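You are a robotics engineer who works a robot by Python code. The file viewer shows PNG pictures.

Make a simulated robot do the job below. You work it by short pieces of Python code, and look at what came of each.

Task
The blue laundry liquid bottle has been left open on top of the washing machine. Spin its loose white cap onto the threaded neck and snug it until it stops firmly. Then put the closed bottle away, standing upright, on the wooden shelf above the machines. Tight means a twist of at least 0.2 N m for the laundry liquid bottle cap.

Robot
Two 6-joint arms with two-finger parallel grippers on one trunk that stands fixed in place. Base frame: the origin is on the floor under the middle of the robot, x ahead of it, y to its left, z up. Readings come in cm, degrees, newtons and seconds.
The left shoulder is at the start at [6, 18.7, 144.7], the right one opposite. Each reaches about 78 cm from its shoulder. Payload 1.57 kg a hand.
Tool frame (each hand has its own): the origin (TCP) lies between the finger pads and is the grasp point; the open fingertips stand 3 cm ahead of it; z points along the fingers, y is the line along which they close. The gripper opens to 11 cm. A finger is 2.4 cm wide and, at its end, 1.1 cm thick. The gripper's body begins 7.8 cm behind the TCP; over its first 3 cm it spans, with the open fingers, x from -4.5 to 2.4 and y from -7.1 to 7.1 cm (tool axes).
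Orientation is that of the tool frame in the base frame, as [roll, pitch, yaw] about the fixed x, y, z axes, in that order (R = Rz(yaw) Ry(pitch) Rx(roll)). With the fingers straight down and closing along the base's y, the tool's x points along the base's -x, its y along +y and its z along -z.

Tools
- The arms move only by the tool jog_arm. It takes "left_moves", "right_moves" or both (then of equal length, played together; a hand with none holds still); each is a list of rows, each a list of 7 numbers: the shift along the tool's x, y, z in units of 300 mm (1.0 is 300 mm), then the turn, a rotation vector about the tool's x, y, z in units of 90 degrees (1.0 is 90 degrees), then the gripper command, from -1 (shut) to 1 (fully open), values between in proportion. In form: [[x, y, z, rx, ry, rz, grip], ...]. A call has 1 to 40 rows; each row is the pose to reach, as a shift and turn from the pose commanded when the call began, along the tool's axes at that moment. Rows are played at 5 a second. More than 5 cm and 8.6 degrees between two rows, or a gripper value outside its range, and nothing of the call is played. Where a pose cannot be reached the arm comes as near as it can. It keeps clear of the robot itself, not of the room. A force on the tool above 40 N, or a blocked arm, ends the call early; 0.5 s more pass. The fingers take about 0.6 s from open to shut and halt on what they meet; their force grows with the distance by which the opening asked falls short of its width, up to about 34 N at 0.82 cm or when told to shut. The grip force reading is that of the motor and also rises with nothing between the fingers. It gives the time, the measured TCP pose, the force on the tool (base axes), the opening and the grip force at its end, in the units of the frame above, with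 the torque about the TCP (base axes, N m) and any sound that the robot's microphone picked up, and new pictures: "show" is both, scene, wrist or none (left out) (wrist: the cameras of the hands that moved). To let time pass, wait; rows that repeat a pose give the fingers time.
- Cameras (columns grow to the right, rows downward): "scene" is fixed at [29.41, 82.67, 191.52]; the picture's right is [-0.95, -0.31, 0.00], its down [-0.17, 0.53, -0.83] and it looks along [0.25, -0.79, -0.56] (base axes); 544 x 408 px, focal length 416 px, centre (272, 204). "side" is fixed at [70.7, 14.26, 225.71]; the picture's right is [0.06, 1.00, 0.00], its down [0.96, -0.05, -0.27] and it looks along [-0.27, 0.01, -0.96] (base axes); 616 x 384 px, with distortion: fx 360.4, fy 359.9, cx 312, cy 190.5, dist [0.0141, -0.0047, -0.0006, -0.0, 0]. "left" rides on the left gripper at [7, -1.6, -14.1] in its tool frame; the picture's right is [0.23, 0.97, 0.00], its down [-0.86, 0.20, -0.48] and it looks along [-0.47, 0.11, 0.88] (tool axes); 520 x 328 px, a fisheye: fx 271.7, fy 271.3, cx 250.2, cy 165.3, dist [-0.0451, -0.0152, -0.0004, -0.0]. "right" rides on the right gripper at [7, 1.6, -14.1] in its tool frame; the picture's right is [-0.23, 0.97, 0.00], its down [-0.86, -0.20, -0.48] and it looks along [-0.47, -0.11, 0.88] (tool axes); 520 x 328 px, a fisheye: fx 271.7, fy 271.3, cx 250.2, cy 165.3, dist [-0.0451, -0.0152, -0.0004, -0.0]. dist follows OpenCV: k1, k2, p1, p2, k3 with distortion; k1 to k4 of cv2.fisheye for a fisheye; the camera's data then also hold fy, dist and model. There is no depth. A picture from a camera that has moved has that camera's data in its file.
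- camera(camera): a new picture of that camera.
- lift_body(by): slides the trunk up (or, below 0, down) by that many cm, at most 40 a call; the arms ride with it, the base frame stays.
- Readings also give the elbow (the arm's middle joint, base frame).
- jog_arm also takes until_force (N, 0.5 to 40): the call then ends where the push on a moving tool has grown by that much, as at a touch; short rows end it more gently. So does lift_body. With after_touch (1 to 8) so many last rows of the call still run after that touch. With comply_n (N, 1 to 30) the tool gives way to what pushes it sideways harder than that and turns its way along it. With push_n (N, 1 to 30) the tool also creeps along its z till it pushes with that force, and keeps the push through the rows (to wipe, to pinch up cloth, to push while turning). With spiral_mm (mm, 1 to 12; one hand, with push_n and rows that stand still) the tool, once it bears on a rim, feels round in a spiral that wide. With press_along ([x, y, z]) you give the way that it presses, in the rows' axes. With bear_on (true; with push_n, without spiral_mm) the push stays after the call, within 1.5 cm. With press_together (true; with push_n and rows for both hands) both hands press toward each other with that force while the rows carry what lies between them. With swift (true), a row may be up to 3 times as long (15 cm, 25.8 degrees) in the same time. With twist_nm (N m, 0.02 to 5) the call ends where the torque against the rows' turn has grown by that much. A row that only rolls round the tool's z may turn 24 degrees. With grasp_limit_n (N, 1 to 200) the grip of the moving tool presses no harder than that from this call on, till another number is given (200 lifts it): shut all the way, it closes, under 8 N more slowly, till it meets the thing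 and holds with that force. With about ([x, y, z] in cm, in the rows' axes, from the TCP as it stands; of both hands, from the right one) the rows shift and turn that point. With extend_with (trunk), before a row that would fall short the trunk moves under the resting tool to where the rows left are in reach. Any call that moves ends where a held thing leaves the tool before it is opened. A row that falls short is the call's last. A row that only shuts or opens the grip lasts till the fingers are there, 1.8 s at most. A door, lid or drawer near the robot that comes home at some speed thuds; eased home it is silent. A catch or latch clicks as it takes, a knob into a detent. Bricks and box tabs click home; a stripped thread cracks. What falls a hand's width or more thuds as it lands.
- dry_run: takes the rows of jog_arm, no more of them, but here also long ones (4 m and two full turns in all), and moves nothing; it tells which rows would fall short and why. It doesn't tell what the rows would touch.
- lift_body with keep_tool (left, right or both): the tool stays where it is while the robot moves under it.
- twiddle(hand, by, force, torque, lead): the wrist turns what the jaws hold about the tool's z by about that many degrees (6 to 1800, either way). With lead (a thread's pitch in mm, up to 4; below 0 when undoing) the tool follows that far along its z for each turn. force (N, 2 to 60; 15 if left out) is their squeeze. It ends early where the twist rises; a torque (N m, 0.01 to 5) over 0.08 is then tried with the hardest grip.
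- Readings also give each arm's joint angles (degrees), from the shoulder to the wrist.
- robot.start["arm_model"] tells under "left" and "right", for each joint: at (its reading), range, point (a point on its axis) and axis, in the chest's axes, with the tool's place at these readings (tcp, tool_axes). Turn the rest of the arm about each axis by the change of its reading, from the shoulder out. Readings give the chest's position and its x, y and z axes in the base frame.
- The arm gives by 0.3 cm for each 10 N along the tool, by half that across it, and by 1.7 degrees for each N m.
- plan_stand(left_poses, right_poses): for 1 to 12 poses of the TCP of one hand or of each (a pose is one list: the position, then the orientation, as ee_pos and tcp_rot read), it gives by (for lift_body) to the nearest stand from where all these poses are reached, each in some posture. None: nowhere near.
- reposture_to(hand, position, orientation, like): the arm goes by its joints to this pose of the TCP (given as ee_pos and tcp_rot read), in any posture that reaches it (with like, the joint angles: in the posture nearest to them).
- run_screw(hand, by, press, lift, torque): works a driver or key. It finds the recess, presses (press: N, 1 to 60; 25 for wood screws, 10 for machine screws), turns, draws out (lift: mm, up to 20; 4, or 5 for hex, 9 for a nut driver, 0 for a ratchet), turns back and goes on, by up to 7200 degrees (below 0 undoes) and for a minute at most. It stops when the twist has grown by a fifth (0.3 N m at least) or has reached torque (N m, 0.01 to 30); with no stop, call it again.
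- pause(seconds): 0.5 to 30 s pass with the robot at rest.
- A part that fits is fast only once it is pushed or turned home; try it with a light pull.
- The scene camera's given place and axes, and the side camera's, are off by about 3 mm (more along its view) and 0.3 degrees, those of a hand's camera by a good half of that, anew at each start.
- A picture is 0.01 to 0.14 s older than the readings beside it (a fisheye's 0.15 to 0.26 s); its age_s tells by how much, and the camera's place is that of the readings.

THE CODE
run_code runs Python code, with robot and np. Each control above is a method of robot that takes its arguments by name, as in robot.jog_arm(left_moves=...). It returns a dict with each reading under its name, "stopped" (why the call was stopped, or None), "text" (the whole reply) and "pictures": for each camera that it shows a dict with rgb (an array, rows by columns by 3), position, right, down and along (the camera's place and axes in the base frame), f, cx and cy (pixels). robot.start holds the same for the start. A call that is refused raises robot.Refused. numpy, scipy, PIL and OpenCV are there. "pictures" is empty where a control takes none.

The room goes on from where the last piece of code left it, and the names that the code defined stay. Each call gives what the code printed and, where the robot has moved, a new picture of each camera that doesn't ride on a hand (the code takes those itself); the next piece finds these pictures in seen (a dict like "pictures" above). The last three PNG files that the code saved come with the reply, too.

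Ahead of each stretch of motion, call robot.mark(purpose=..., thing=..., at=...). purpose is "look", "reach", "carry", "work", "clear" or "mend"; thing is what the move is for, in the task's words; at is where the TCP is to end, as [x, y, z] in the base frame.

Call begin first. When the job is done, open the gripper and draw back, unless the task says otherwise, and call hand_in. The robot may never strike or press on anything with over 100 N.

Request:
begin()

```text
The code runs in /workdir/runs/start0.
time: 0.0
left_ee_pos: [32.35, 24.47, 159.83]
left_tcp_rot: [179.9, 0.0, -180.0]
left_force: [-0.5, -0.4, 0.0]
left_moment: [0.01, -0.01, 0.0]
left_grip_width: 11.0
left_gripper_force: 0.0
left_joint angles: [12.3, 1.6, 0.0, 70.3, 0.0, 108.1, -12.3]
left_elbow: [10.12, 19.6, 173.3]
right_ee_pos: [27.42, -5.91, 162.05]
right_tcp_rot: [-180.0, -0.1, 179.9]
right_force: [-0.3, 0.2, -0.4]
right_moment: [-0.03, -0.01, 0.01]
right_grip_width: 11.01
right_gripper_force: 0.0
right_joint angles: [-30.6, -0.3, 0.0, 66.7, 0.0, 113.6, 30.6]
right_elbow: [8.79, -17.39, 173.27]
trunk travel left (down, up): [-97.5, 1.5]
chest position: [0.05, 0.1, 144.65]
chest axes: [[1.0, -0.0002, -0.0003], [0.0002, 1.0, -0.0004], [0.0003, 0.0004, 1.0]]
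at 0 s; pictures: scene, side
```

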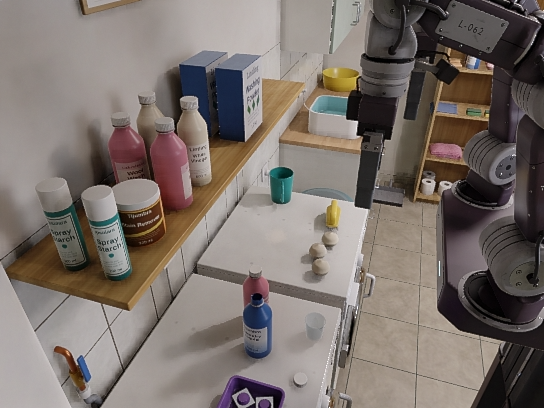

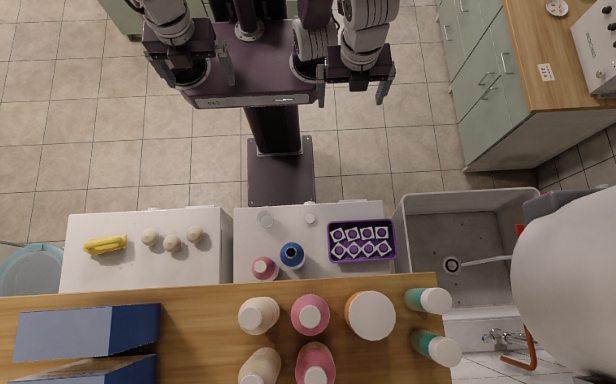

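```python
from PIL import Image
import cv2
print(robot.start.keys())
print(robot.start['arm_model'])
P={}
for c in ['scene','side','left','right']:
    r=robot.camera(camera=c)
    P[c]=r['pictures'][c]
    print(c,{k:v for k,v in P[c].items() if k!='rgb'})
def crop(p,x0,y0,x1,y1,s,name):
    im=Image.fromarray(p['rgb']).crop((x0,y0,x1,y1)).resize(((x1-x0)*s,(y1-y0)*s),Image.BICUBIC); im.save(name)
crop(P['scene'],210,250,360,408,6,'a.png')
crop(P['side'],230,190,350,290,8,'b.png')
Image.fromarray(np.vstack([P['left']['rgb'],P['right']['rgb']])).resize((1040,1312),Image.BICUBIC).save('c.png')
```

```text
dict_keys(['stopped', 'text', 'time', 'left_ee_pos', 'left_tcp_rot', 'left_force', 'left_moment', 'left_grip_width', 'left_gripper_force', 'left_joint angles', 'left_elbow', 'right_ee_pos', 'right_tcp_rot', 'right_force', 'right_moment', 'right_grip_width', 'right_gripper_force', 'right_joint angles', 'right_elbow', 'trunk travel left (down, up)', 'chest position', 'chest axes', 'pictures', 'arm_model'])
{'left': {'at': [12.32, 1.59, 0.0, 70.3, -0.01, 108.1, -12.35], 'range': [[-129.0, 129.0], [-18.0, 155.0], [0.0, 0.0], [2.0, 147.0], [-164.0, 164.0], [-55.0, 115.0], [-172.0, 172.0]], 'point': [[5.96, 18.68, -9.96], [5.96, 18.68, 0.04], [6.19, 18.73, 8.61], [9.99, 19.55, 28.51], [16.44, 20.96, 34.18], [32.31, 24.42, 39.5], [32.31, 24.43, 32.5]], 'axis': [[-0.0003, -0.0004, 1.0], [-0.2134, 0.977, 0.0003], [0.0, 0.0, 0.0], [-0.2134, 0.977, 0.0003], [-0.9285, -0.2027, -0.3111], [-0.2134, 0.977, 0.0005], [-0.0004, -0.0006, 1.0]], 'slides': [False, False, False, False, False, False, False], 'tcp': [32.32, 24.44, 15.2], 'tool_axes': [[-1.0, 0.0004, -0.0004], [0.0004, 1.0, 0.0006], [0.0004, 0.0006, -1.0]]}, 'right': {'at': [-30.56, -0.27, 0.0, 66.67, 0.02, 113.6, 30.63], 'range':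 [[-129.0, 129.0], [-18.0, 155.0], [0.0, 0.0], [2.0, 147.0], [-164.0, 164.0], [-55.0, 115.0], [-172.0, 172.0]], 'point': [[5.96, -18.79, -9.97], [5.96, -18.79, 0.03], [5.92, -18.82, 8.6], [8.71, -17.18, 28.61], [13.9, -14.11, 34.9], [27.39, -6.15, 41.74], [27.39, -6.15, 34.74]], 'axis': [[0.0003, 0.0004, -1.0], [-0.5085, 0.8611, 0.0002], [0.0, 0.0, 0.0], [-0.5085, 0.8611, 0.0002], [0.7889, 0.4658, 0.4008], [-0.5086, 0.861, 0.0005], [0.0001, 0.0007, -1.0]], 'slides': [False, False, False, False, False, False, False], 'tcp': [27.39, -6.14, 17.44], 'tool_axes': [[-1.0, 0.0011, -0.0001], [0.0011, 1.0, 0.0007], [0.0001, 0.0007, -1.0]]}}
scene {'position': array([ 29.41,  82.67, 191.52]), 'right': array([-0.9518, -0.3068,  0.    ]), 'down': array([-0.1718,  0.5328, -0.8286]), 'along': array([ 0.2543, -0.7887, -0.5598]), 'f': 415.5, 'cx': 272.0, 'cy': 204.0, 'age_s': 0.074}
side {'position': array([ 70.7 ,  14.26, 225.71]), 'right': array([0.0553, 0.9985, 0.    ]), 'down': array([ 0.961 , -0.0532, -0.2714]), 'along': array([-0.271 ,  0.015 , -0.9625]), 'f': 360.4, 'cx': 312.0, 'cy': 190.5, 'fy': 359.9, 'dist': array([ 0.0141, -0.0047, -0.0006, -0.    ,  0.    ]), 'model': 'radial', 'age_s': 0.061}
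left {'position': array([ 25.43,  22.8 , 174.04]), 'right': array([-0.2269,  0.9739, -0.001 ]), 'down': array([0.8556, 0.1998, 0.4774]), 'along': array([ 0.4651,  0.1075, -0.8787]), 'f': 271.7, 'cx': 250.2, 'cy': 165.3, 'fy': 271.3, 'dist': array([-0.0451, -0.0152, -0.0004, -0.    ]), 'model': 'fisheye', 'age_s': 0.187}
right {'position': array([ 20.37,  -4.48, 176.27]), 'right': array([ 2.286e-01,  9.736e-01, -8.000e-04]), 'down': array([ 0.8552, -0.2004,  0.4781]), 'along': array([ 0.4652, -0.11  , -0.8784]), 'f': 271.7, 'cx': 250.2, 'cy': 165.3, 'fy': 271.3, 'dist': array([-0.0451, -0.0152, -0.0004, -0.    ]), 'model': 'fisheye', 'age_s': 0.23}
at 0 s; pictures: a.png, b.png, c.png
```

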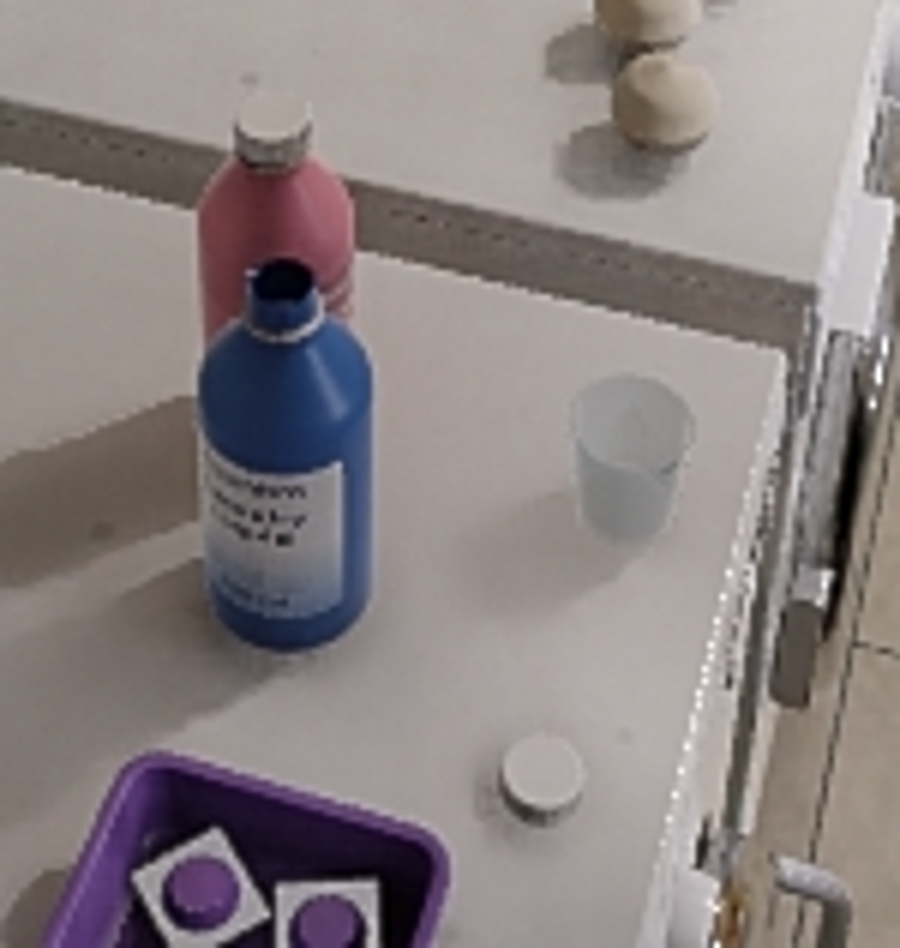

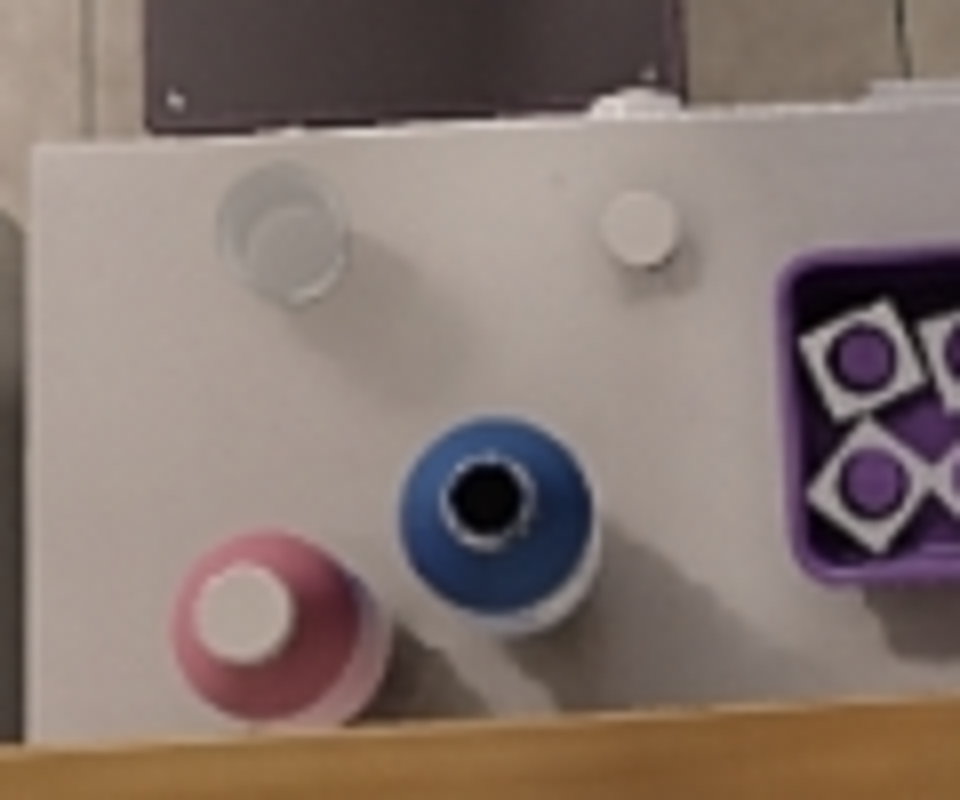

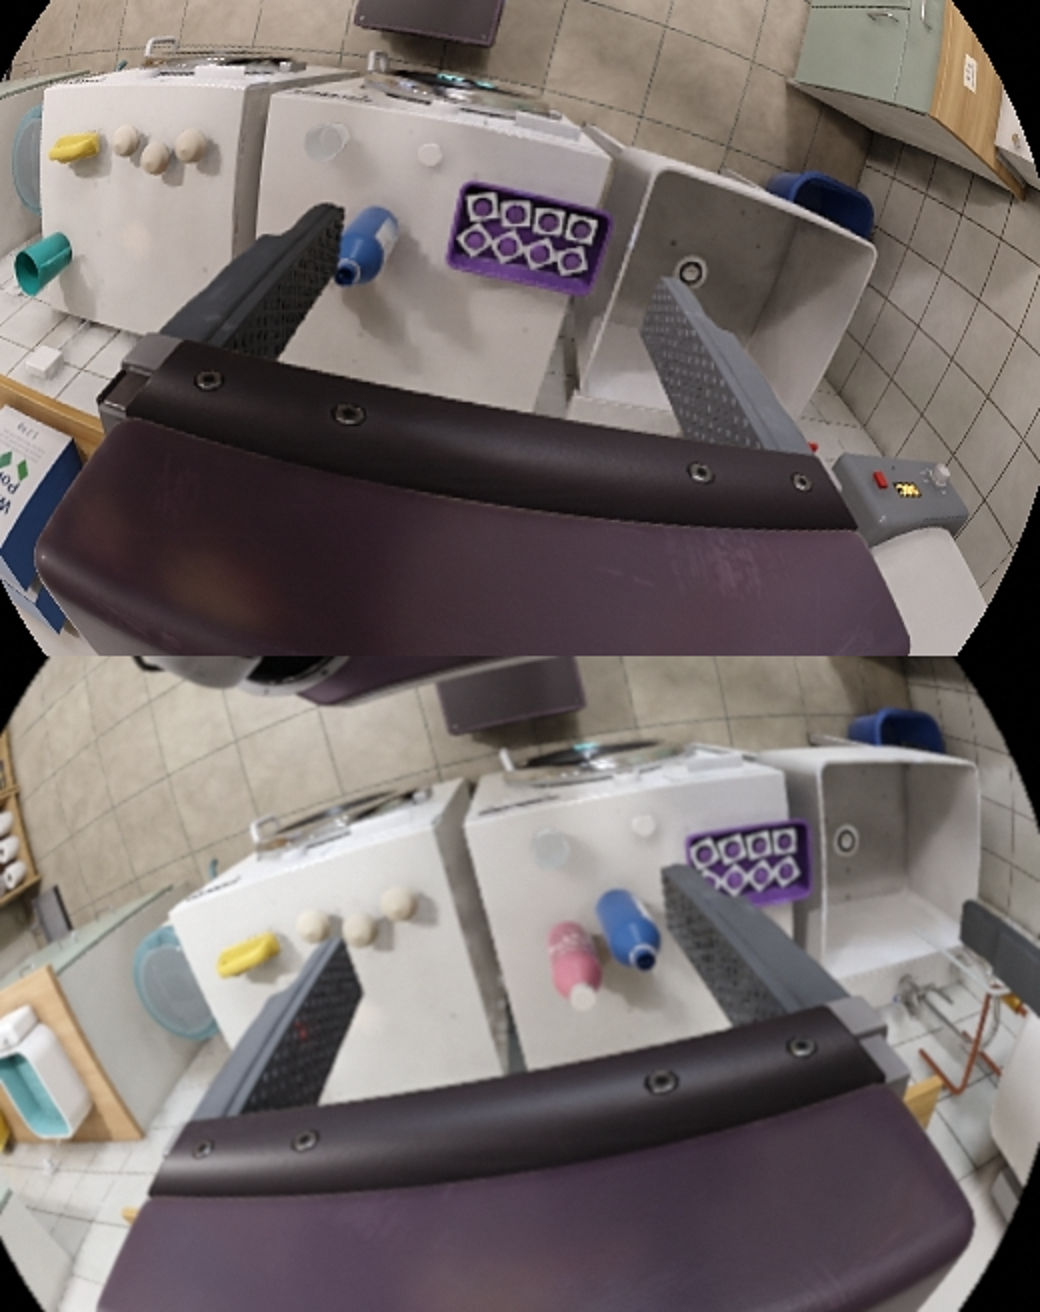

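```python
def Kd(p):
    K=np.array([[p['f'],0,p['cx']],[0,p.get('fy',p['f']),p['cy']],[0,0,1.]])
    return K,np.array(p.get('dist',np.zeros(5)),float)
def ray(p,u,v):
    K,d=Kd(p)
    pt=np.array([[[u,v]]],float)
    if p.get('model')=='fisheye': n=cv2.fisheye.undistortPoints(pt,K,d)[0,0]
    else: n=cv2.undistortPoints(pt,K,d)[0,0]
    r=np.array(p['right'])*n[0]+np.array(p['down'])*n[1]+np.array(p['along'])
    return np.array(p['position'],float),r/np.linalg.norm(r)
def proj(p,X):
    K,d=Kd(p)
    X=np.atleast_2d(np.array(X,float))-np.array(p['position'])
    C=np.stack([X@p['right'],X@p['down'],X@p['along']],1)
    if p.get('model')=='fisheye': uv=cv2.fisheye.projectPoints(C[None],np.zeros(3),np.zeros(3),K,d)[0][0]
    else: uv=cv2.projectPoints(C,np.zeros(3),np.zeros(3),K,d)[0][:,0]
    return uv
def tri(obs):
    A=np.zeros((3,3));b=np.zeros(3);R=[]
    for p,u,v in obs:
        o,r=ray(p,u,v);M=np.eye(3)-np.outer(r,r);A+=M;b+=M@o;R.append((o,M))
    X=np.linalg.solve(A,b)
    return X.round(2),[round(float(np.linalg.norm(M@(X-o))),2) for o,M in R]
def onz(p,u,v,z):
    o,r=ray(p,u,v);return (o+r*(z-o[2])/r[2]).round(2)
sc,sd,L0,R0=P['scene'],P['side'],P['left'],P['right']
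A=lambda x,y:(sc,210+x/6-.5,250+y/6-.5)
B=lambda x,y:(sd,230+x/8-.5,190+y/8-.5)
CL=lambda x,y:(L0,x/2-.5,y/2-.5)
CR=lambda x,y:(R0,x/2-.5,(y-656)/2-.5)
print('cap top',tri([A(542,772),B(640,227),CL(430,154),CR(643,825)]),tri([A(542,772),B(640,227)]))
print('neck top',tri([A(283,279),B(488,497),CL(345,274),CR(643,960)]),tri([A(283,279),B(488,497)]))
print('pink top',tri([A(274,115),B(243,613),CR(583,997)]))
print('washer corner',tri([A(785,352),B(33,147),CL(272,93),CR(468,822)]))
print('cup top',tri([A(633,422),B(281,230)]))
crop(sc,0,30,320,330,4,'a.png')
crop(sd,0,255,480,384,3,'b.png')
```

```text
cap top (array([42.69, 14.89, 86.6 ]), [0.43, 0.07, 0.31, 0.16]) (array([42.9 , 14.93, 86.84]), [0.22, 0.22])
neck top (array([ 57.54,   7.89, 106.84]), [0.51, 0.08, 0.41, 0.14]) (array([ 57.76,   8.02, 107.45]), [0.1, 0.1])
pink top (array([ 61.66,  -1.96, 107.2 ]), [0.32, 0.13, 0.42])
washer corner (array([ 36.49, -14.7 ,  85.54]), [0.47, 0.48, 0.45, 0.7])
cup top (array([42.96, -2.09, 91.81]), [0.07, 0.07])
at 0 s; pictures: a.png, b.png
```

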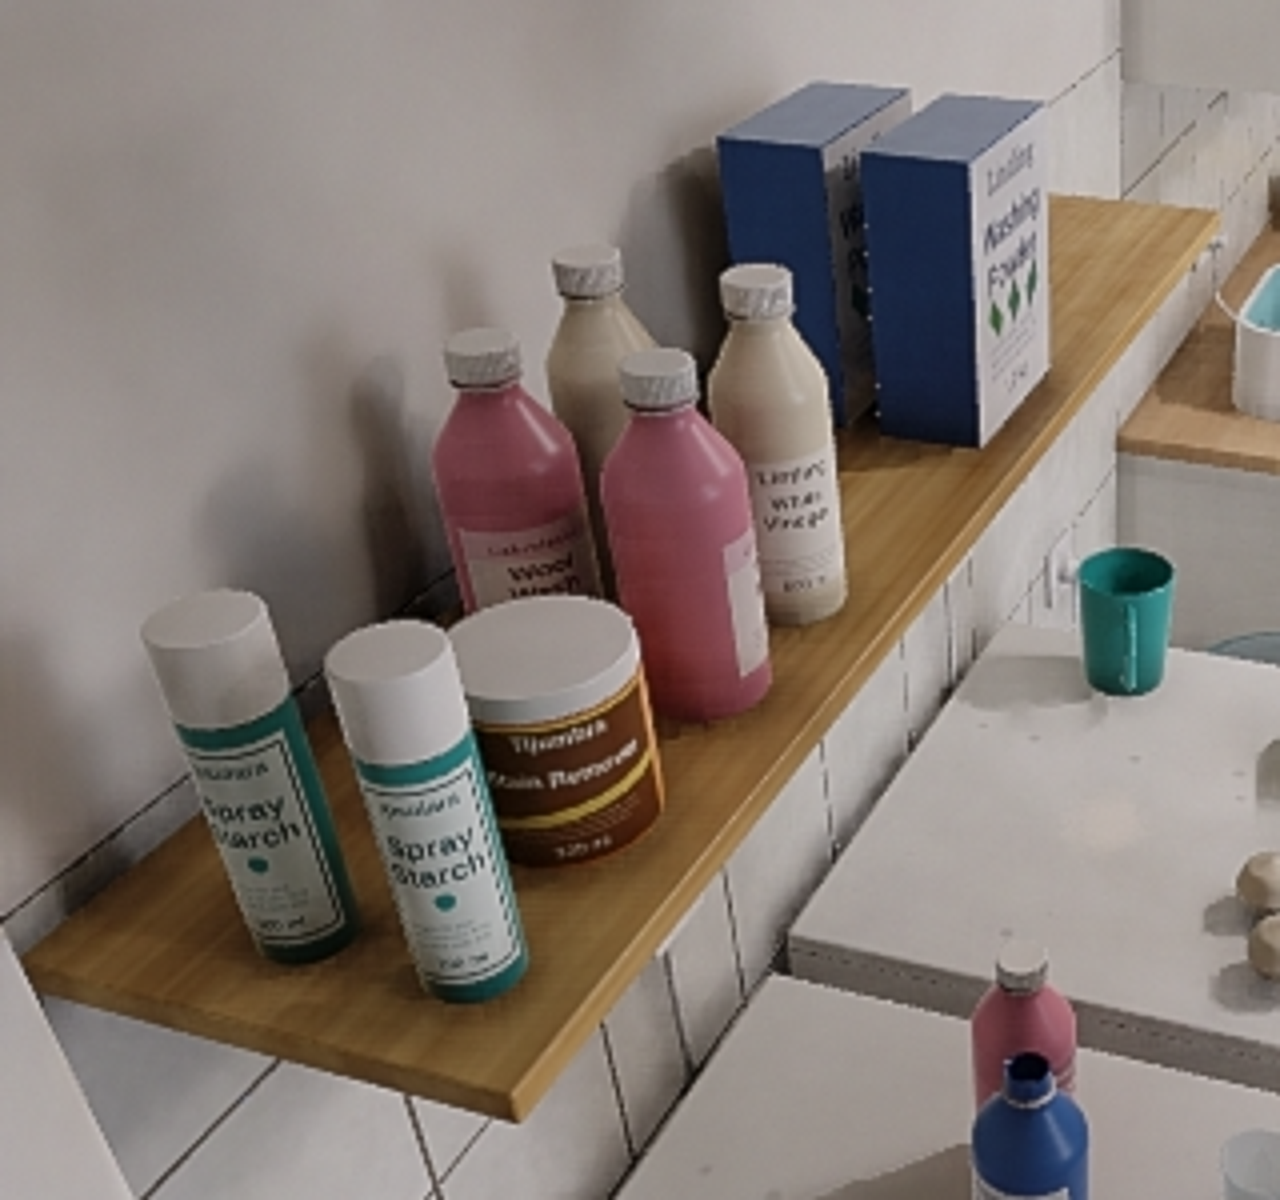

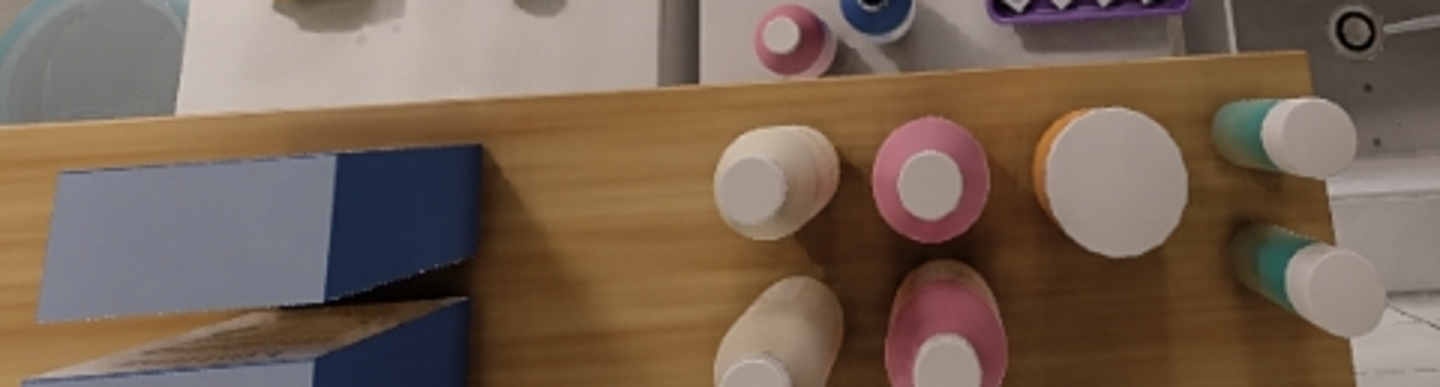

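```python
A2=lambda x,y:(sc,x/4-.5,30+y/4-.5)
B2=lambda x,y:(sd,x/3-.5,255+y/3-.5)
X,e=tri([A2(515,1090),B2(1306,52)]);print('shelf corner',X,e)
print('box front bottom corner',tri([A2(980,447),B2(482,146)]))
print('box front top corner',tri([A2(970,163),B2(336,155)]))
print('box back top corner',tri([A2(861,152),B2(326,302)]))
print('vinegar cap',tri([A2(756,278),B2(750,190)]))
print('pink cap',tri([A2(658,364),B2(930,185)]))
zs=X[2]
for q in [(0,127),(400,103),(700,86),(1000,68)]: print(onz(*B2(*q),zs))
print('shelf back',onz(*A2(22,962),zs),'far',onz(*A2(1218,210),zs))
for q in [(790,255),(800,580)]: print('tray',onz(*B(*q),90))
print('tray',tri([A(447,845),B(790,258)]),tri([A(140,755),B(800,578)]))
def overlay(p,box,s,circles,name,pts=()):
    x0,y0,x1,y1=box
    im=np.array(Image.fromarray(p['rgb']).crop(box).resize(((x1-x0)*s,(y1-y0)*s),Image.BICUBIC))
    t=np.linspace(0,2*np.pi,60)
    for (x,y,z,r) in circles:
        uv=proj(p,np.stack([x+r*np.cos(t),y+r*np.sin(t),z+0*t],1))
        uv=((uv+.5-[x0,y0])*s)
        for q in uv: cv2.circle(im,(int(round(q[0])),int(round(q[1]))),1,(255,255,0),-1)
    for X in pts:
        q=(proj(p,X)[0]+.5-[x0,y0])*s; cv2.circle(im,(int(q[0]),int(q[1])),3,(255,0,0),-1)
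    if name: Image.fromarray(im).save(name)
    return im
C=[(57.6,7.95,107,1.6),(57.6,7.95,85,4.2),(57.6,7.95,99,4.2),(42.8,14.9,86.7,1.9),(42.8,14.9,85,1.9)]
overlay(sc,(210,250,360,408),6,C,'a.png');overlay(sd,(230,190,350,290),8,C,'b.png');overlay(L0,(140,50,250,160),8,C,'c.png');
```

```text
shelf corner [ 67.66  43.48 138.36] [0.03, 0.03]
box front bottom corner (array([ 71.21, -20.76, 138.57]), [0.02, 0.02])
box front top corner (array([ 71.13, -20.9 , 159.18]), [0.05, 0.05])
box back top corner (array([ 78.98, -20.67, 159.26]), [0.01, 0.01])
vinegar cap (array([ 74.45,   3.19, 159.21]), [0.05, 0.05])
pink cap (array([ 74.78,  13.6 , 158.23]), [0.01, 0.01])
[ 67.65 -57.78 138.36]
[ 67.61 -27.38 138.36]
[ 67.66  -4.16 138.36]
[ 67.6   19.35 138.36]
shelf back [ 93.89  43.7  138.36] far [ 68.28 -80.04 138.36]
tray [45.09 21.89 90.  ]
tray [60.36 21.32 90.  ]
tray (array([45.49, 21.95, 90.46]), [0.2, 0.2]) (array([60.3 , 21.41, 89.34]), [0.09, 0.09])
at 0 s; pictures: a.png, b.png, c.png
```

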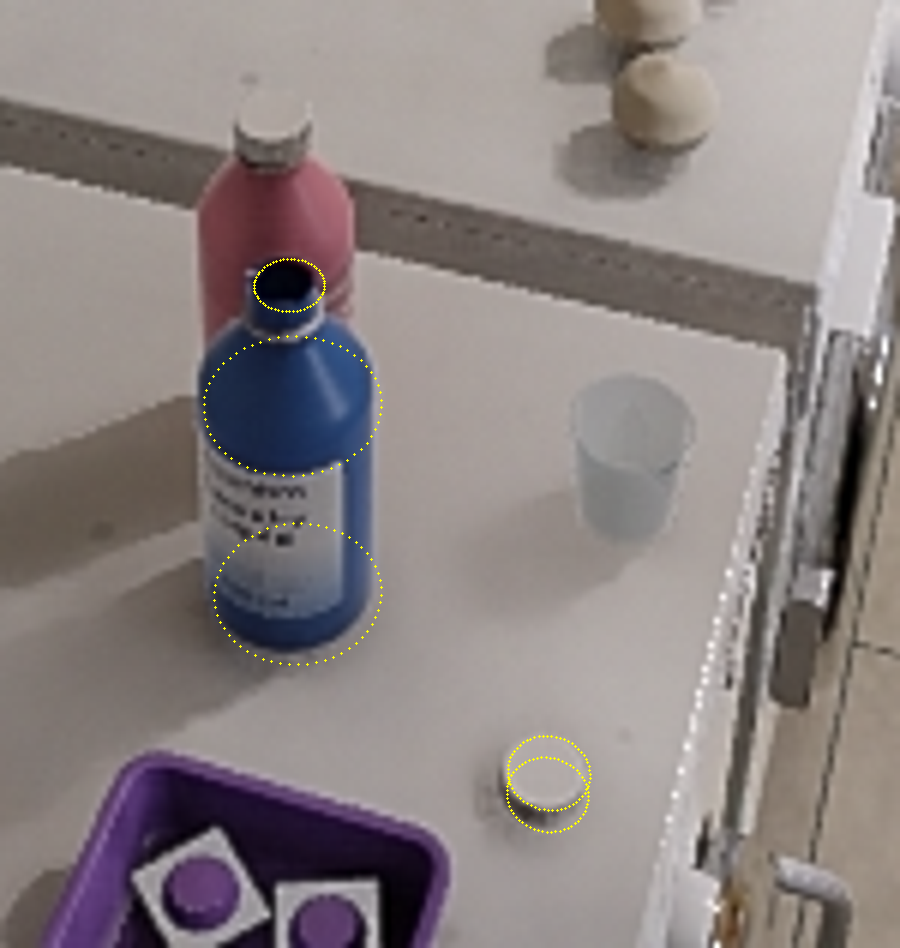

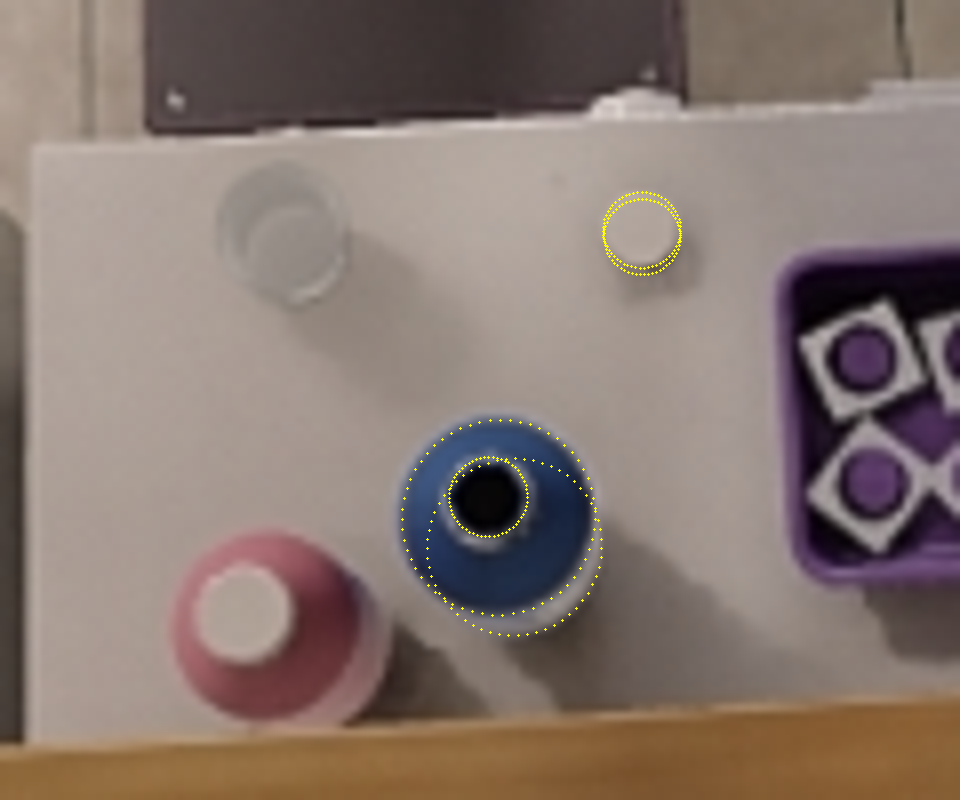

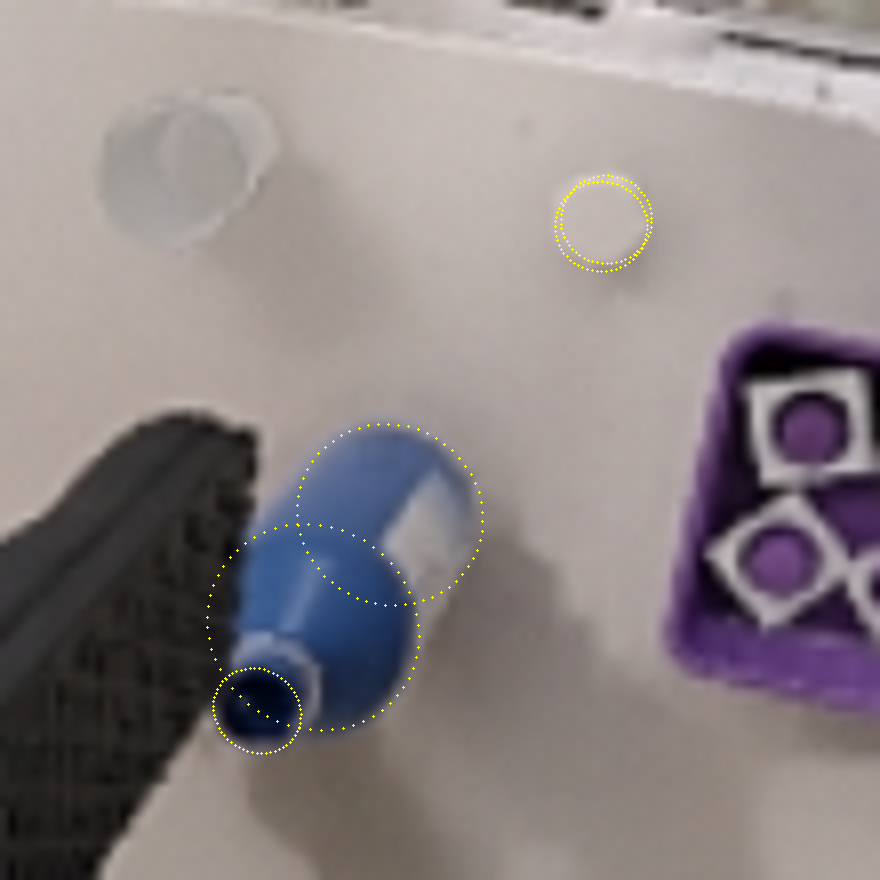

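```python
from scipy.spatial.transform import Rotation as Ro, Slerp
from scipy.optimize import least_squares
AM=robot.start['arm_model']
def fk(h,q,cz,full=False):
    m=AM[h];R=np.eye(3);t=np.zeros(3);pts=[]
    for i in range(7):
        a=np.array(m['axis'][i]);p=np.array(m['point'][i])
        pts.append(R@p+t+[.05,.1,cz])
        if np.linalg.norm(a)<.5: continue
        Ri=Ro.from_rotvec(a/np.linalg.norm(a)*np.radians(q[i]-m['at'][i])).as_matrix()
        t=t+R@(p-Ri@p);R=R@Ri
    pos=R@np.array(m['tcp'])+t+[.05,.1,cz];Rt=R@np.array(m['tool_axes']).T
    return (pos,Rt,pts) if full else (pos,Rt)
idx=[0,1,3,4,5,6]
def ik(h,pos,Rt,cz,q0):
    rg=np.array(AM[h]['range'])[idx]
    def f(x):
        q=np.zeros(7);q[idx]=x;p,R=fk(h,q,cz)
        return np.r_[p-pos,30*Ro.from_matrix(R@Rt.T).as_rotvec()]
    s=least_squares(f,np.clip(np.array(q0,float)[idx],rg[:,0]+.01,rg[:,1]-.01),bounds=(rg[:,0],rg[:,1]))
    q=np.zeros(7);q[idx]=s.x;return q.round(1),round(float(np.linalg.norm(s.fun)),2)
Rz=lambda a:Ro.from_euler('z',a,degrees=True).as_matrix()
Ry=lambda a:Ro.from_euler('y',a,degrees=True).as_matrix()
Rdown=lambda th:Rz(th)@np.diag([-1.,1,-1])
Rside=lambda yaw,pitch=0:Rz(yaw)@Ry(pitch)@np.array([[0,0,1.],[0,-1,0],[1,0,0]])
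for cz in [127,129,131]:
    print('cz',cz)
    for z in [108.5,113]: print(' L',z,ik('left',[57.6,7.95,z],Rdown(150),cz,[0,70,0,20,0,80,160]))
    print(' Lcap',ik('left',[42.8,14.9,88.3],Rdown(150),cz,[0,70,0,20,0,80,160]))
    for yaw in [-5,-10,-15]:
        print(' R',yaw,ik('right',[57.3,7.95,97.5],Rside(yaw),cz,[-44,110,0,30,130,70,0]),ik('right',[57.3,7.95,97.5],Rside(yaw),cz,[-44,110,0,30,-130,70,0]))
for cz in [129,140,146]:
    for yaw in [0,-5,-10]:
        print(' Rshelf',cz,yaw,ik('right',[75,-10.5,152],Rside(yaw),cz,[-10,50,0,50,150,40,0]),ik('right',[75,-10.5,152],Rside(yaw),cz,[-10,50,0,50,-150,40,0]))
for e in [2,10,14,20,30,40]:
    p,R,pts=fk('left',[0,70,0,e,0,80,0],0,True);print(e,np.linalg.norm(pts[5]-pts[1]))
crop(sc,330,0,544,230,4,'a.png');crop(sd,120,0,420,130,4,'b.png')
```

```text
cz 127
 L 108.5 (array([-11.9,  66.3,   0. ,  37.3,   0. ,  76.4, 161.8]), 0.0)
 L 113 (array([-11.9,  65.7,   0. ,  28.4,   0. ,  85.9, 161.9]), 0.0)
 Lcap (array([-6.00e+00,  6.51e+01,  0.00e+00,  1.00e+02,  1.00e-01,  1.49e+01,
        1.56e+02]), 0.0)
 R -5 (array([-14.9, 131.9,   0. ,   2. , 164. ,  50. ,  10.1]), 20.33) (array([ -46.7,   97.4,    0. ,   63. , -126.6,   78. ,  -15.6]), 0.0)
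 R -10 (array([-13.9, 131.8,   0. ,   2. , 164. ,  49.6,  10. ]), 22.51) (array([ -48.4,   99.9,    0. ,   55.1, -119.1,   77.2,  -21.7]), 0.0)
 R -15 (array([-13. , 131.7,   0. ,   2. , 164. ,  49.2,   9.9]), 24.72) (array([ -49.8,  103.6,    0. ,   44.5, -111.8,   77. ,  -29.4]), 0.0)
cz 129
 L 108.5 (array([-11.9,  67.6,   0. ,  39.1,   0. ,  73.3, 161.8]), 0.0)
 L 113 (array([-11.9,  65.4,   0. ,  33.5,   0. ,  81.1, 161.8]), 0.0)
 Lcap (array([-6.000e+00,  6.880e+01,  0.000e+00,  9.760e+01,  1.000e-01,
        1.360e+01,  1.559e+02]), 0.0)
 R -5 (array([-14.7, 133.3,   0. ,   2. , 164. ,  50.4,  10.1]), 19.87) (array([ -46.7,  102.4,    0. ,   56.2, -126.3,   76.9,  -17.1]), 0.0)
 R -10 (array([-13.7, 133.3,   0. ,   2. , 164. ,  50. ,  10. ]), 22.09) (array([ -48.4,  105.4,    0. ,   47.1, -118.6,   76. ,  -23.9]), 0.0)
 R -15 (array([-12.8, 133.2,   0. ,   2. , 164. ,  49.6,  10. ]), 24.33) (array([ -49.8,  110.8,    0. ,   32.9, -110.8,   75.4,  -33.6]), 0.0)
cz 131
 L 108.5 (array([-11.9,  69.3,   0. ,  40.1,   0. ,  70.6, 161.8]), 0.0)
 L 113 (array([-11.9,  66.1,   0. ,  36.7,   0. ,  77.3, 161.8]), 0.0)
 Lcap (array([-6.000e+00,  7.260e+01,  0.000e+00,  9.480e+01,  1.000e-01,
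        1.260e+01,  1.559e+02]), 0.0)
 R -5 (array([-14.5, 134.7,   0. ,   2. , 164. ,  50.6,  10.1]), 19.46) (array([ -46.7,  108. ,    0. ,   47.9, -125.8,   75.3,  -19.4]), 0.0)
 R -10 (array([-13.5, 134.7,   0. ,   2. , 164. ,  50.3,  10.1]), 21.71) (array([ -48.4,  112.3,    0. ,   36. , -117.6,   74. ,  -27.8]), 0.0)
 R -15 (array([-12.6, 134.6,   0. ,   2. , 164. ,  49.9,  10.1]), 23.98) (array([ -49.7,  121.2,    0. ,   14.3, -108.7,   72.1,  -41.6]), 0.4)
 Rshelf 129 0 (array([-10.4,  38. ,   0. ,  53.9,  79.7, -10.6, 100.4]), 0.0) (array([ -10.4,   38. ,    0. ,   54. , -100.5,   10.6,  -79.3]), 0.0)
 Rshelf 129 -5 (array([-13. ,  39.6,   0. ,  50.9,  88.3, -18. ,  91.8]), 0.0) (array([-13. ,  39.6,   0. ,  51. , -91.9,  18. , -88.1]), 0.0)
 Rshelf 129 -10 (array([-15.4,  42.4,   0. ,  45.9,  93.7, -25.4,  85.9]), 0.0) (array([-15.4,  42.4,   0. ,  45.9, -86.4,  25.5, -94. ]), 0.0)
 Rshelf 140 0 (array([ -3.5,  41. ,   0. ,  69.2, 164. ,  18.1,  15.2]), 5.12) (array([ -10.4,   40.8,    0. ,   73.9, -156.3,   26.7,  -21.4]), 0.0)
 Rshelf 140 -5 (array([ -3.3,  41.6,   0. ,  65.8, 164. ,  13.8,  15.7]), 7.37) (array([ -13. ,   42. ,    0. ,   71.7, -141.1,   29.4,  -35.1]), 0.0)
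 Rshelf 140 -10 (array([ -3.2,  42.7,   0. ,  61.2, 164. ,   8.5,  16.4]), 9.59) (array([ -15.4,   43.8,    0. ,   68.3, -128.4,   33.2,  -46.6]), 0.0)
 Rshelf 146 0 (array([ -2.3,  45.5,   0. ,  74.9, 164. ,  28.6,  14. ]), 5.91) (array([ -10.4,   45.9,    0. ,   78.7, -162.1,   35.9,  -14.7]), 0.0)
 Rshelf 146 -5 (array([ -1.9,  45.6,   0. ,  72.7, 164. ,  25.1,  14.5]), 8.2) (array([ -13. ,   47. ,    0. ,   76.6, -149.6,   37.6,  -25. ]), 0.0)
 Rshelf 146 -10 (array([ -1.7,  45.9,   0. ,  69.9, 164. ,  21. ,  15.2]), 10.48) (array([ -15.4,   48.6,    0. ,   73.3, -138.1,   39.9,  -34.6]), 0.0)
2 53.811372533960395
10 54.08136579945039
14 54.1179856906496
20 54.04978917999408
30 53.608511294192226
40 52.76093183527452
at 0 s; pictures: a.png, b.png
```

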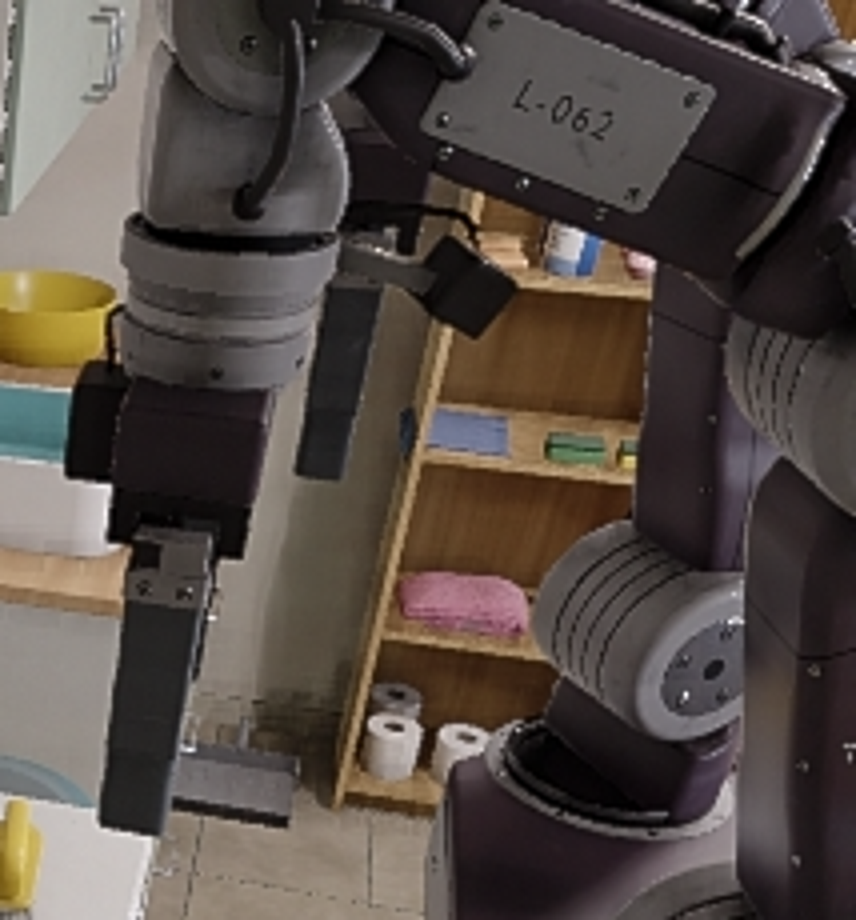

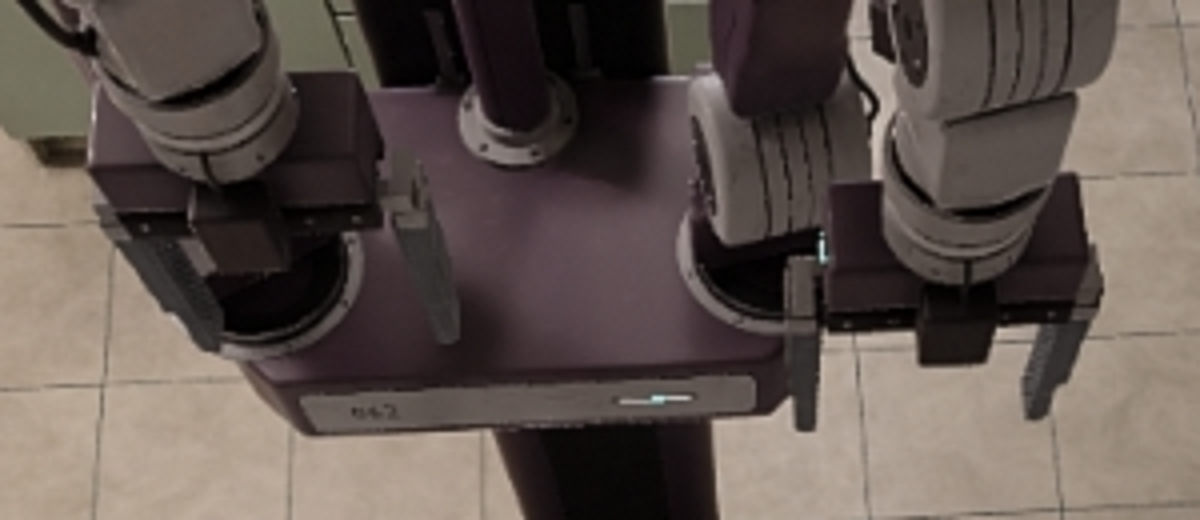

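```python
S=dict(robot.start)
def upd(r,pr=True):
    for k,v in r.items():
        if k!='pictures': S[k]=v
    if pr: print(r['text'])
    return r
def pose(h): return np.array(S[h+'_ee_pos'],float),Ro.from_euler('xyz',S[h+'_tcp_rot'],degrees=True).as_matrix()
G=lambda w:float(np.clip(w/5.5-1,-1,1))
def rows(h,path):
    p0,R0_=pose(h);out=[]
    for p,R,w in path:
        out.append([*map(float,R0_.T@(np.array(p)-p0)/30),*map(float,Ro.from_matrix(R0_.T@R).as_rotvec()/(np.pi/2)),G(w)])
    return out
def steps(h,path):
    p0,R0_=pose(h);d=[];a=[]
    for p,R,w in path:
        d.append(np.linalg.norm(np.array(p)-p0));a.append(np.degrees(Ro.from_matrix(R0_.T@R).magnitude()));p0,R0_=np.array(p),R
    return round(max(d),2),round(max(a),2)
def ease(n,ramp=.25):
    t=(np.arange(n)+.5)/n;v=np.minimum(1,np.minimum(t,1-t)/ramp);return np.cumsum(v)/v.sum()
robot.mark(purpose='reach',thing='white cap',at=[42.8,14.9,96])
upd(robot.lift_body(by=-15.6))
cz=S['chest position'][2]
n=34;e=ease(n,.18)
pl,Rl=pose('left')
pathL=[(pl+(np.array([42.8,14.9,96])-pl)*s,Rdown(152*s),11-4*s) for s in e]
q0=np.array(S['right_joint angles']);q1,err=ik('right',[44,-8,104],Rside(-10),cz,[-30,90,0,90,-140,80,-10]);print(q1,err)
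pathR=[(*fk('right',q0+(q1-q0)*s,cz),11-1*s) for s in e]
print(steps('left',pathL),steps('right',pathR))
for a,b in list(zip(pathL,pathR))[::3]: print(a[0].round(1),b[0].round(1),b[1][:,2].round(2))
print(robot.dry_run(left_moves=rows('left',pathL),right_moves=rows('right',pathR))['text'])
```

```text
time: 2.4
left_ee_pos: [32.33, 24.62, 144.24]
left_tcp_rot: [179.9, 0.0, -180.0]
left_force: [-0.5, 0.3, 0.2]
left_moment: [0.0, 0.04, 0.02]
left_grip_width: 11.0
left_gripper_force: 0.1
left_joint angles: [12.2, 1.6, 0.0, 70.3, 0.0, 108.2, -12.3]
left_elbow: [10.1, 19.56, 157.44]
right_ee_pos: [27.53, -6.08, 146.54]
right_tcp_rot: [-180.0, -0.1, 179.9]
right_force: [0.4, -0.6, 0.7]
right_moment: [0.01, 0.02, 0.0]
right_grip_width: 11.01
right_gripper_force: 0.0
right_joint angles: [-30.6, -0.2, 0.0, 66.4, 0.0, 113.8, 30.7]
right_elbow: [8.8, -17.1, 157.78]
trunk travel left (down, up): [-81.9, 17.1]
chest position: [0.1, 0.14, 129.15]
chest axes: [[1.0, 0.0, -0.0005], [0.0, 1.0, -0.0005], [0.0005, 0.0005, 1.0]]
[ -46.7   85.8    0.   120.8 -120.4  104.2   22.7] 0.0
(np.float64(1.8), np.float64(5.45)) (np.float64(2.66), np.float64(7.23))
[ 32.4  24.6 144.1] [ 27.5  -6.1 146.5] [-0.   -0.01 -1.  ]
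[ 32.8  24.2 142. ] [ 29.   -7.2 144. ] [-0.05 -0.13 -0.99]
[ 33.8  23.2 137.4] [ 31.6 -10.  139.4] [-0.12 -0.4  -0.91]
[ 34.9  22.2 132.2] [ 34.  -13.1 135.5] [-0.16 -0.67 -0.72]
[ 36.1  21.2 127. ] [ 36.5 -15.5 132.8] [-0.12 -0.88 -0.46]
[ 37.2  20.1 121.9] [ 39.3 -16.8 130.6] [ 0.01 -0.98 -0.18]
[ 38.3  19.1 116.7] [ 42.3 -16.5 128.1] [ 0.21 -0.97  0.07]
[ 39.4  18.  111.5] [ 45.  -14.8 124.4] [ 0.46 -0.86  0.24]
[ 40.6  17.  106.3] [ 46.7 -12.3 119.1] [ 0.7  -0.65  0.28]
[ 41.7  15.9 101.1] [ 46.6  -9.7 112. ] [ 0.89 -0.41  0.2 ]
[42.5 15.2 97.3] [ 44.9  -8.3 106. ] [ 0.97 -0.23  0.06]
[42.8 14.9 96. ] [ 44.  -8. 104.] [ 0.98 -0.17 -0.  ]
every row is in reach
at 2 s; pictures: scene, side
```

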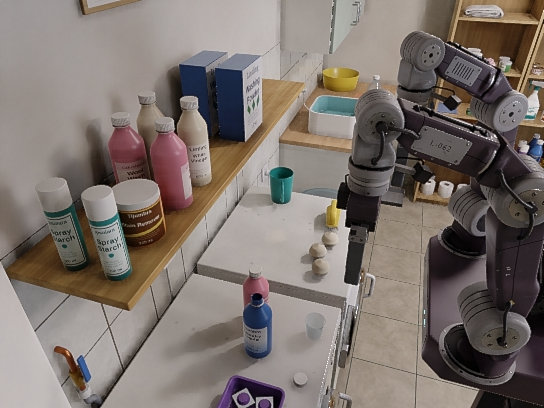

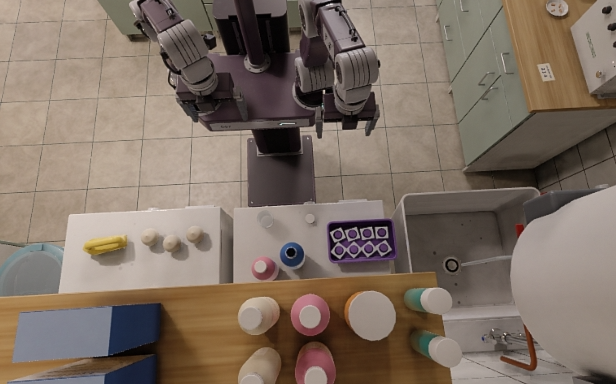

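```python
L1=robot.camera(camera='left')['pictures']['left'];R1=robot.camera(camera='right')['pictures']['right']
robot.mark(purpose='reach',thing='white cap',at=[42.8,14.9,96])
r=upd(robot.jog_arm(left_moves=rows('left',pathL),right_moves=rows('right',pathR)))
cam=lambda c:robot.camera(camera=c)['pictures'][c]
L2,R2=cam('left'),cam('right')
C=[(57.6,7.95,107,1.6),(57.6,7.95,85,4.1),(57.6,7.95,99,4.1),(42.8,14.9,86.7,1.9),(42.8,14.9,85,1.9)]
overlay(L2,(0,0,520,328),3,C,'a.png');overlay(R2,(0,0,520,328),3,C,'b.png');
```

```text
time: 10.4
left_ee_pos: [42.81, 14.68, 96.04]
left_tcp_rot: [180.0, 0.0, -28.2]
left_force: [0.1, -0.2, 0.2]
left_moment: [0.01, 0.0, 0.03]
left_grip_width: 7.07
left_gripper_force: 0.1
left_joint angles: [-6.4, 54.7, 0.0, 105.4, -0.1, 19.7, 158.2]
left_elbow: [30.98, 15.88, 142.86]
right_ee_pos: [43.96, -8.03, 104.0]
right_tcp_rot: [-23.5, -89.7, -166.6]
right_force: [-0.5, 0.0, 0.1]
right_moment: [0.01, -0.04, 0.0]
right_grip_width: 10.1
right_gripper_force: 0.0
right_joint angles: [-47.2, 85.7, 0.0, 120.8, -119.7, 104.2, 22.9]
right_elbow: [25.5, 2.28, 127.75]
left joints allow a turn about the tool's z of: [330.0, -10.0]
right joints allow a turn about the tool's z of: [150.0, -190.0]
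trunk travel left (down, up): [-81.9, 17.1]
chest position: [0.21, 0.1, 129.04]
chest axes: [[1.0, 0.0, -0.0014], [0.0, 1.0, -0.0005], [0.0014, 0.0005, 1.0]]
at 10 s; pictures: scene, side, a.png, b.png
```

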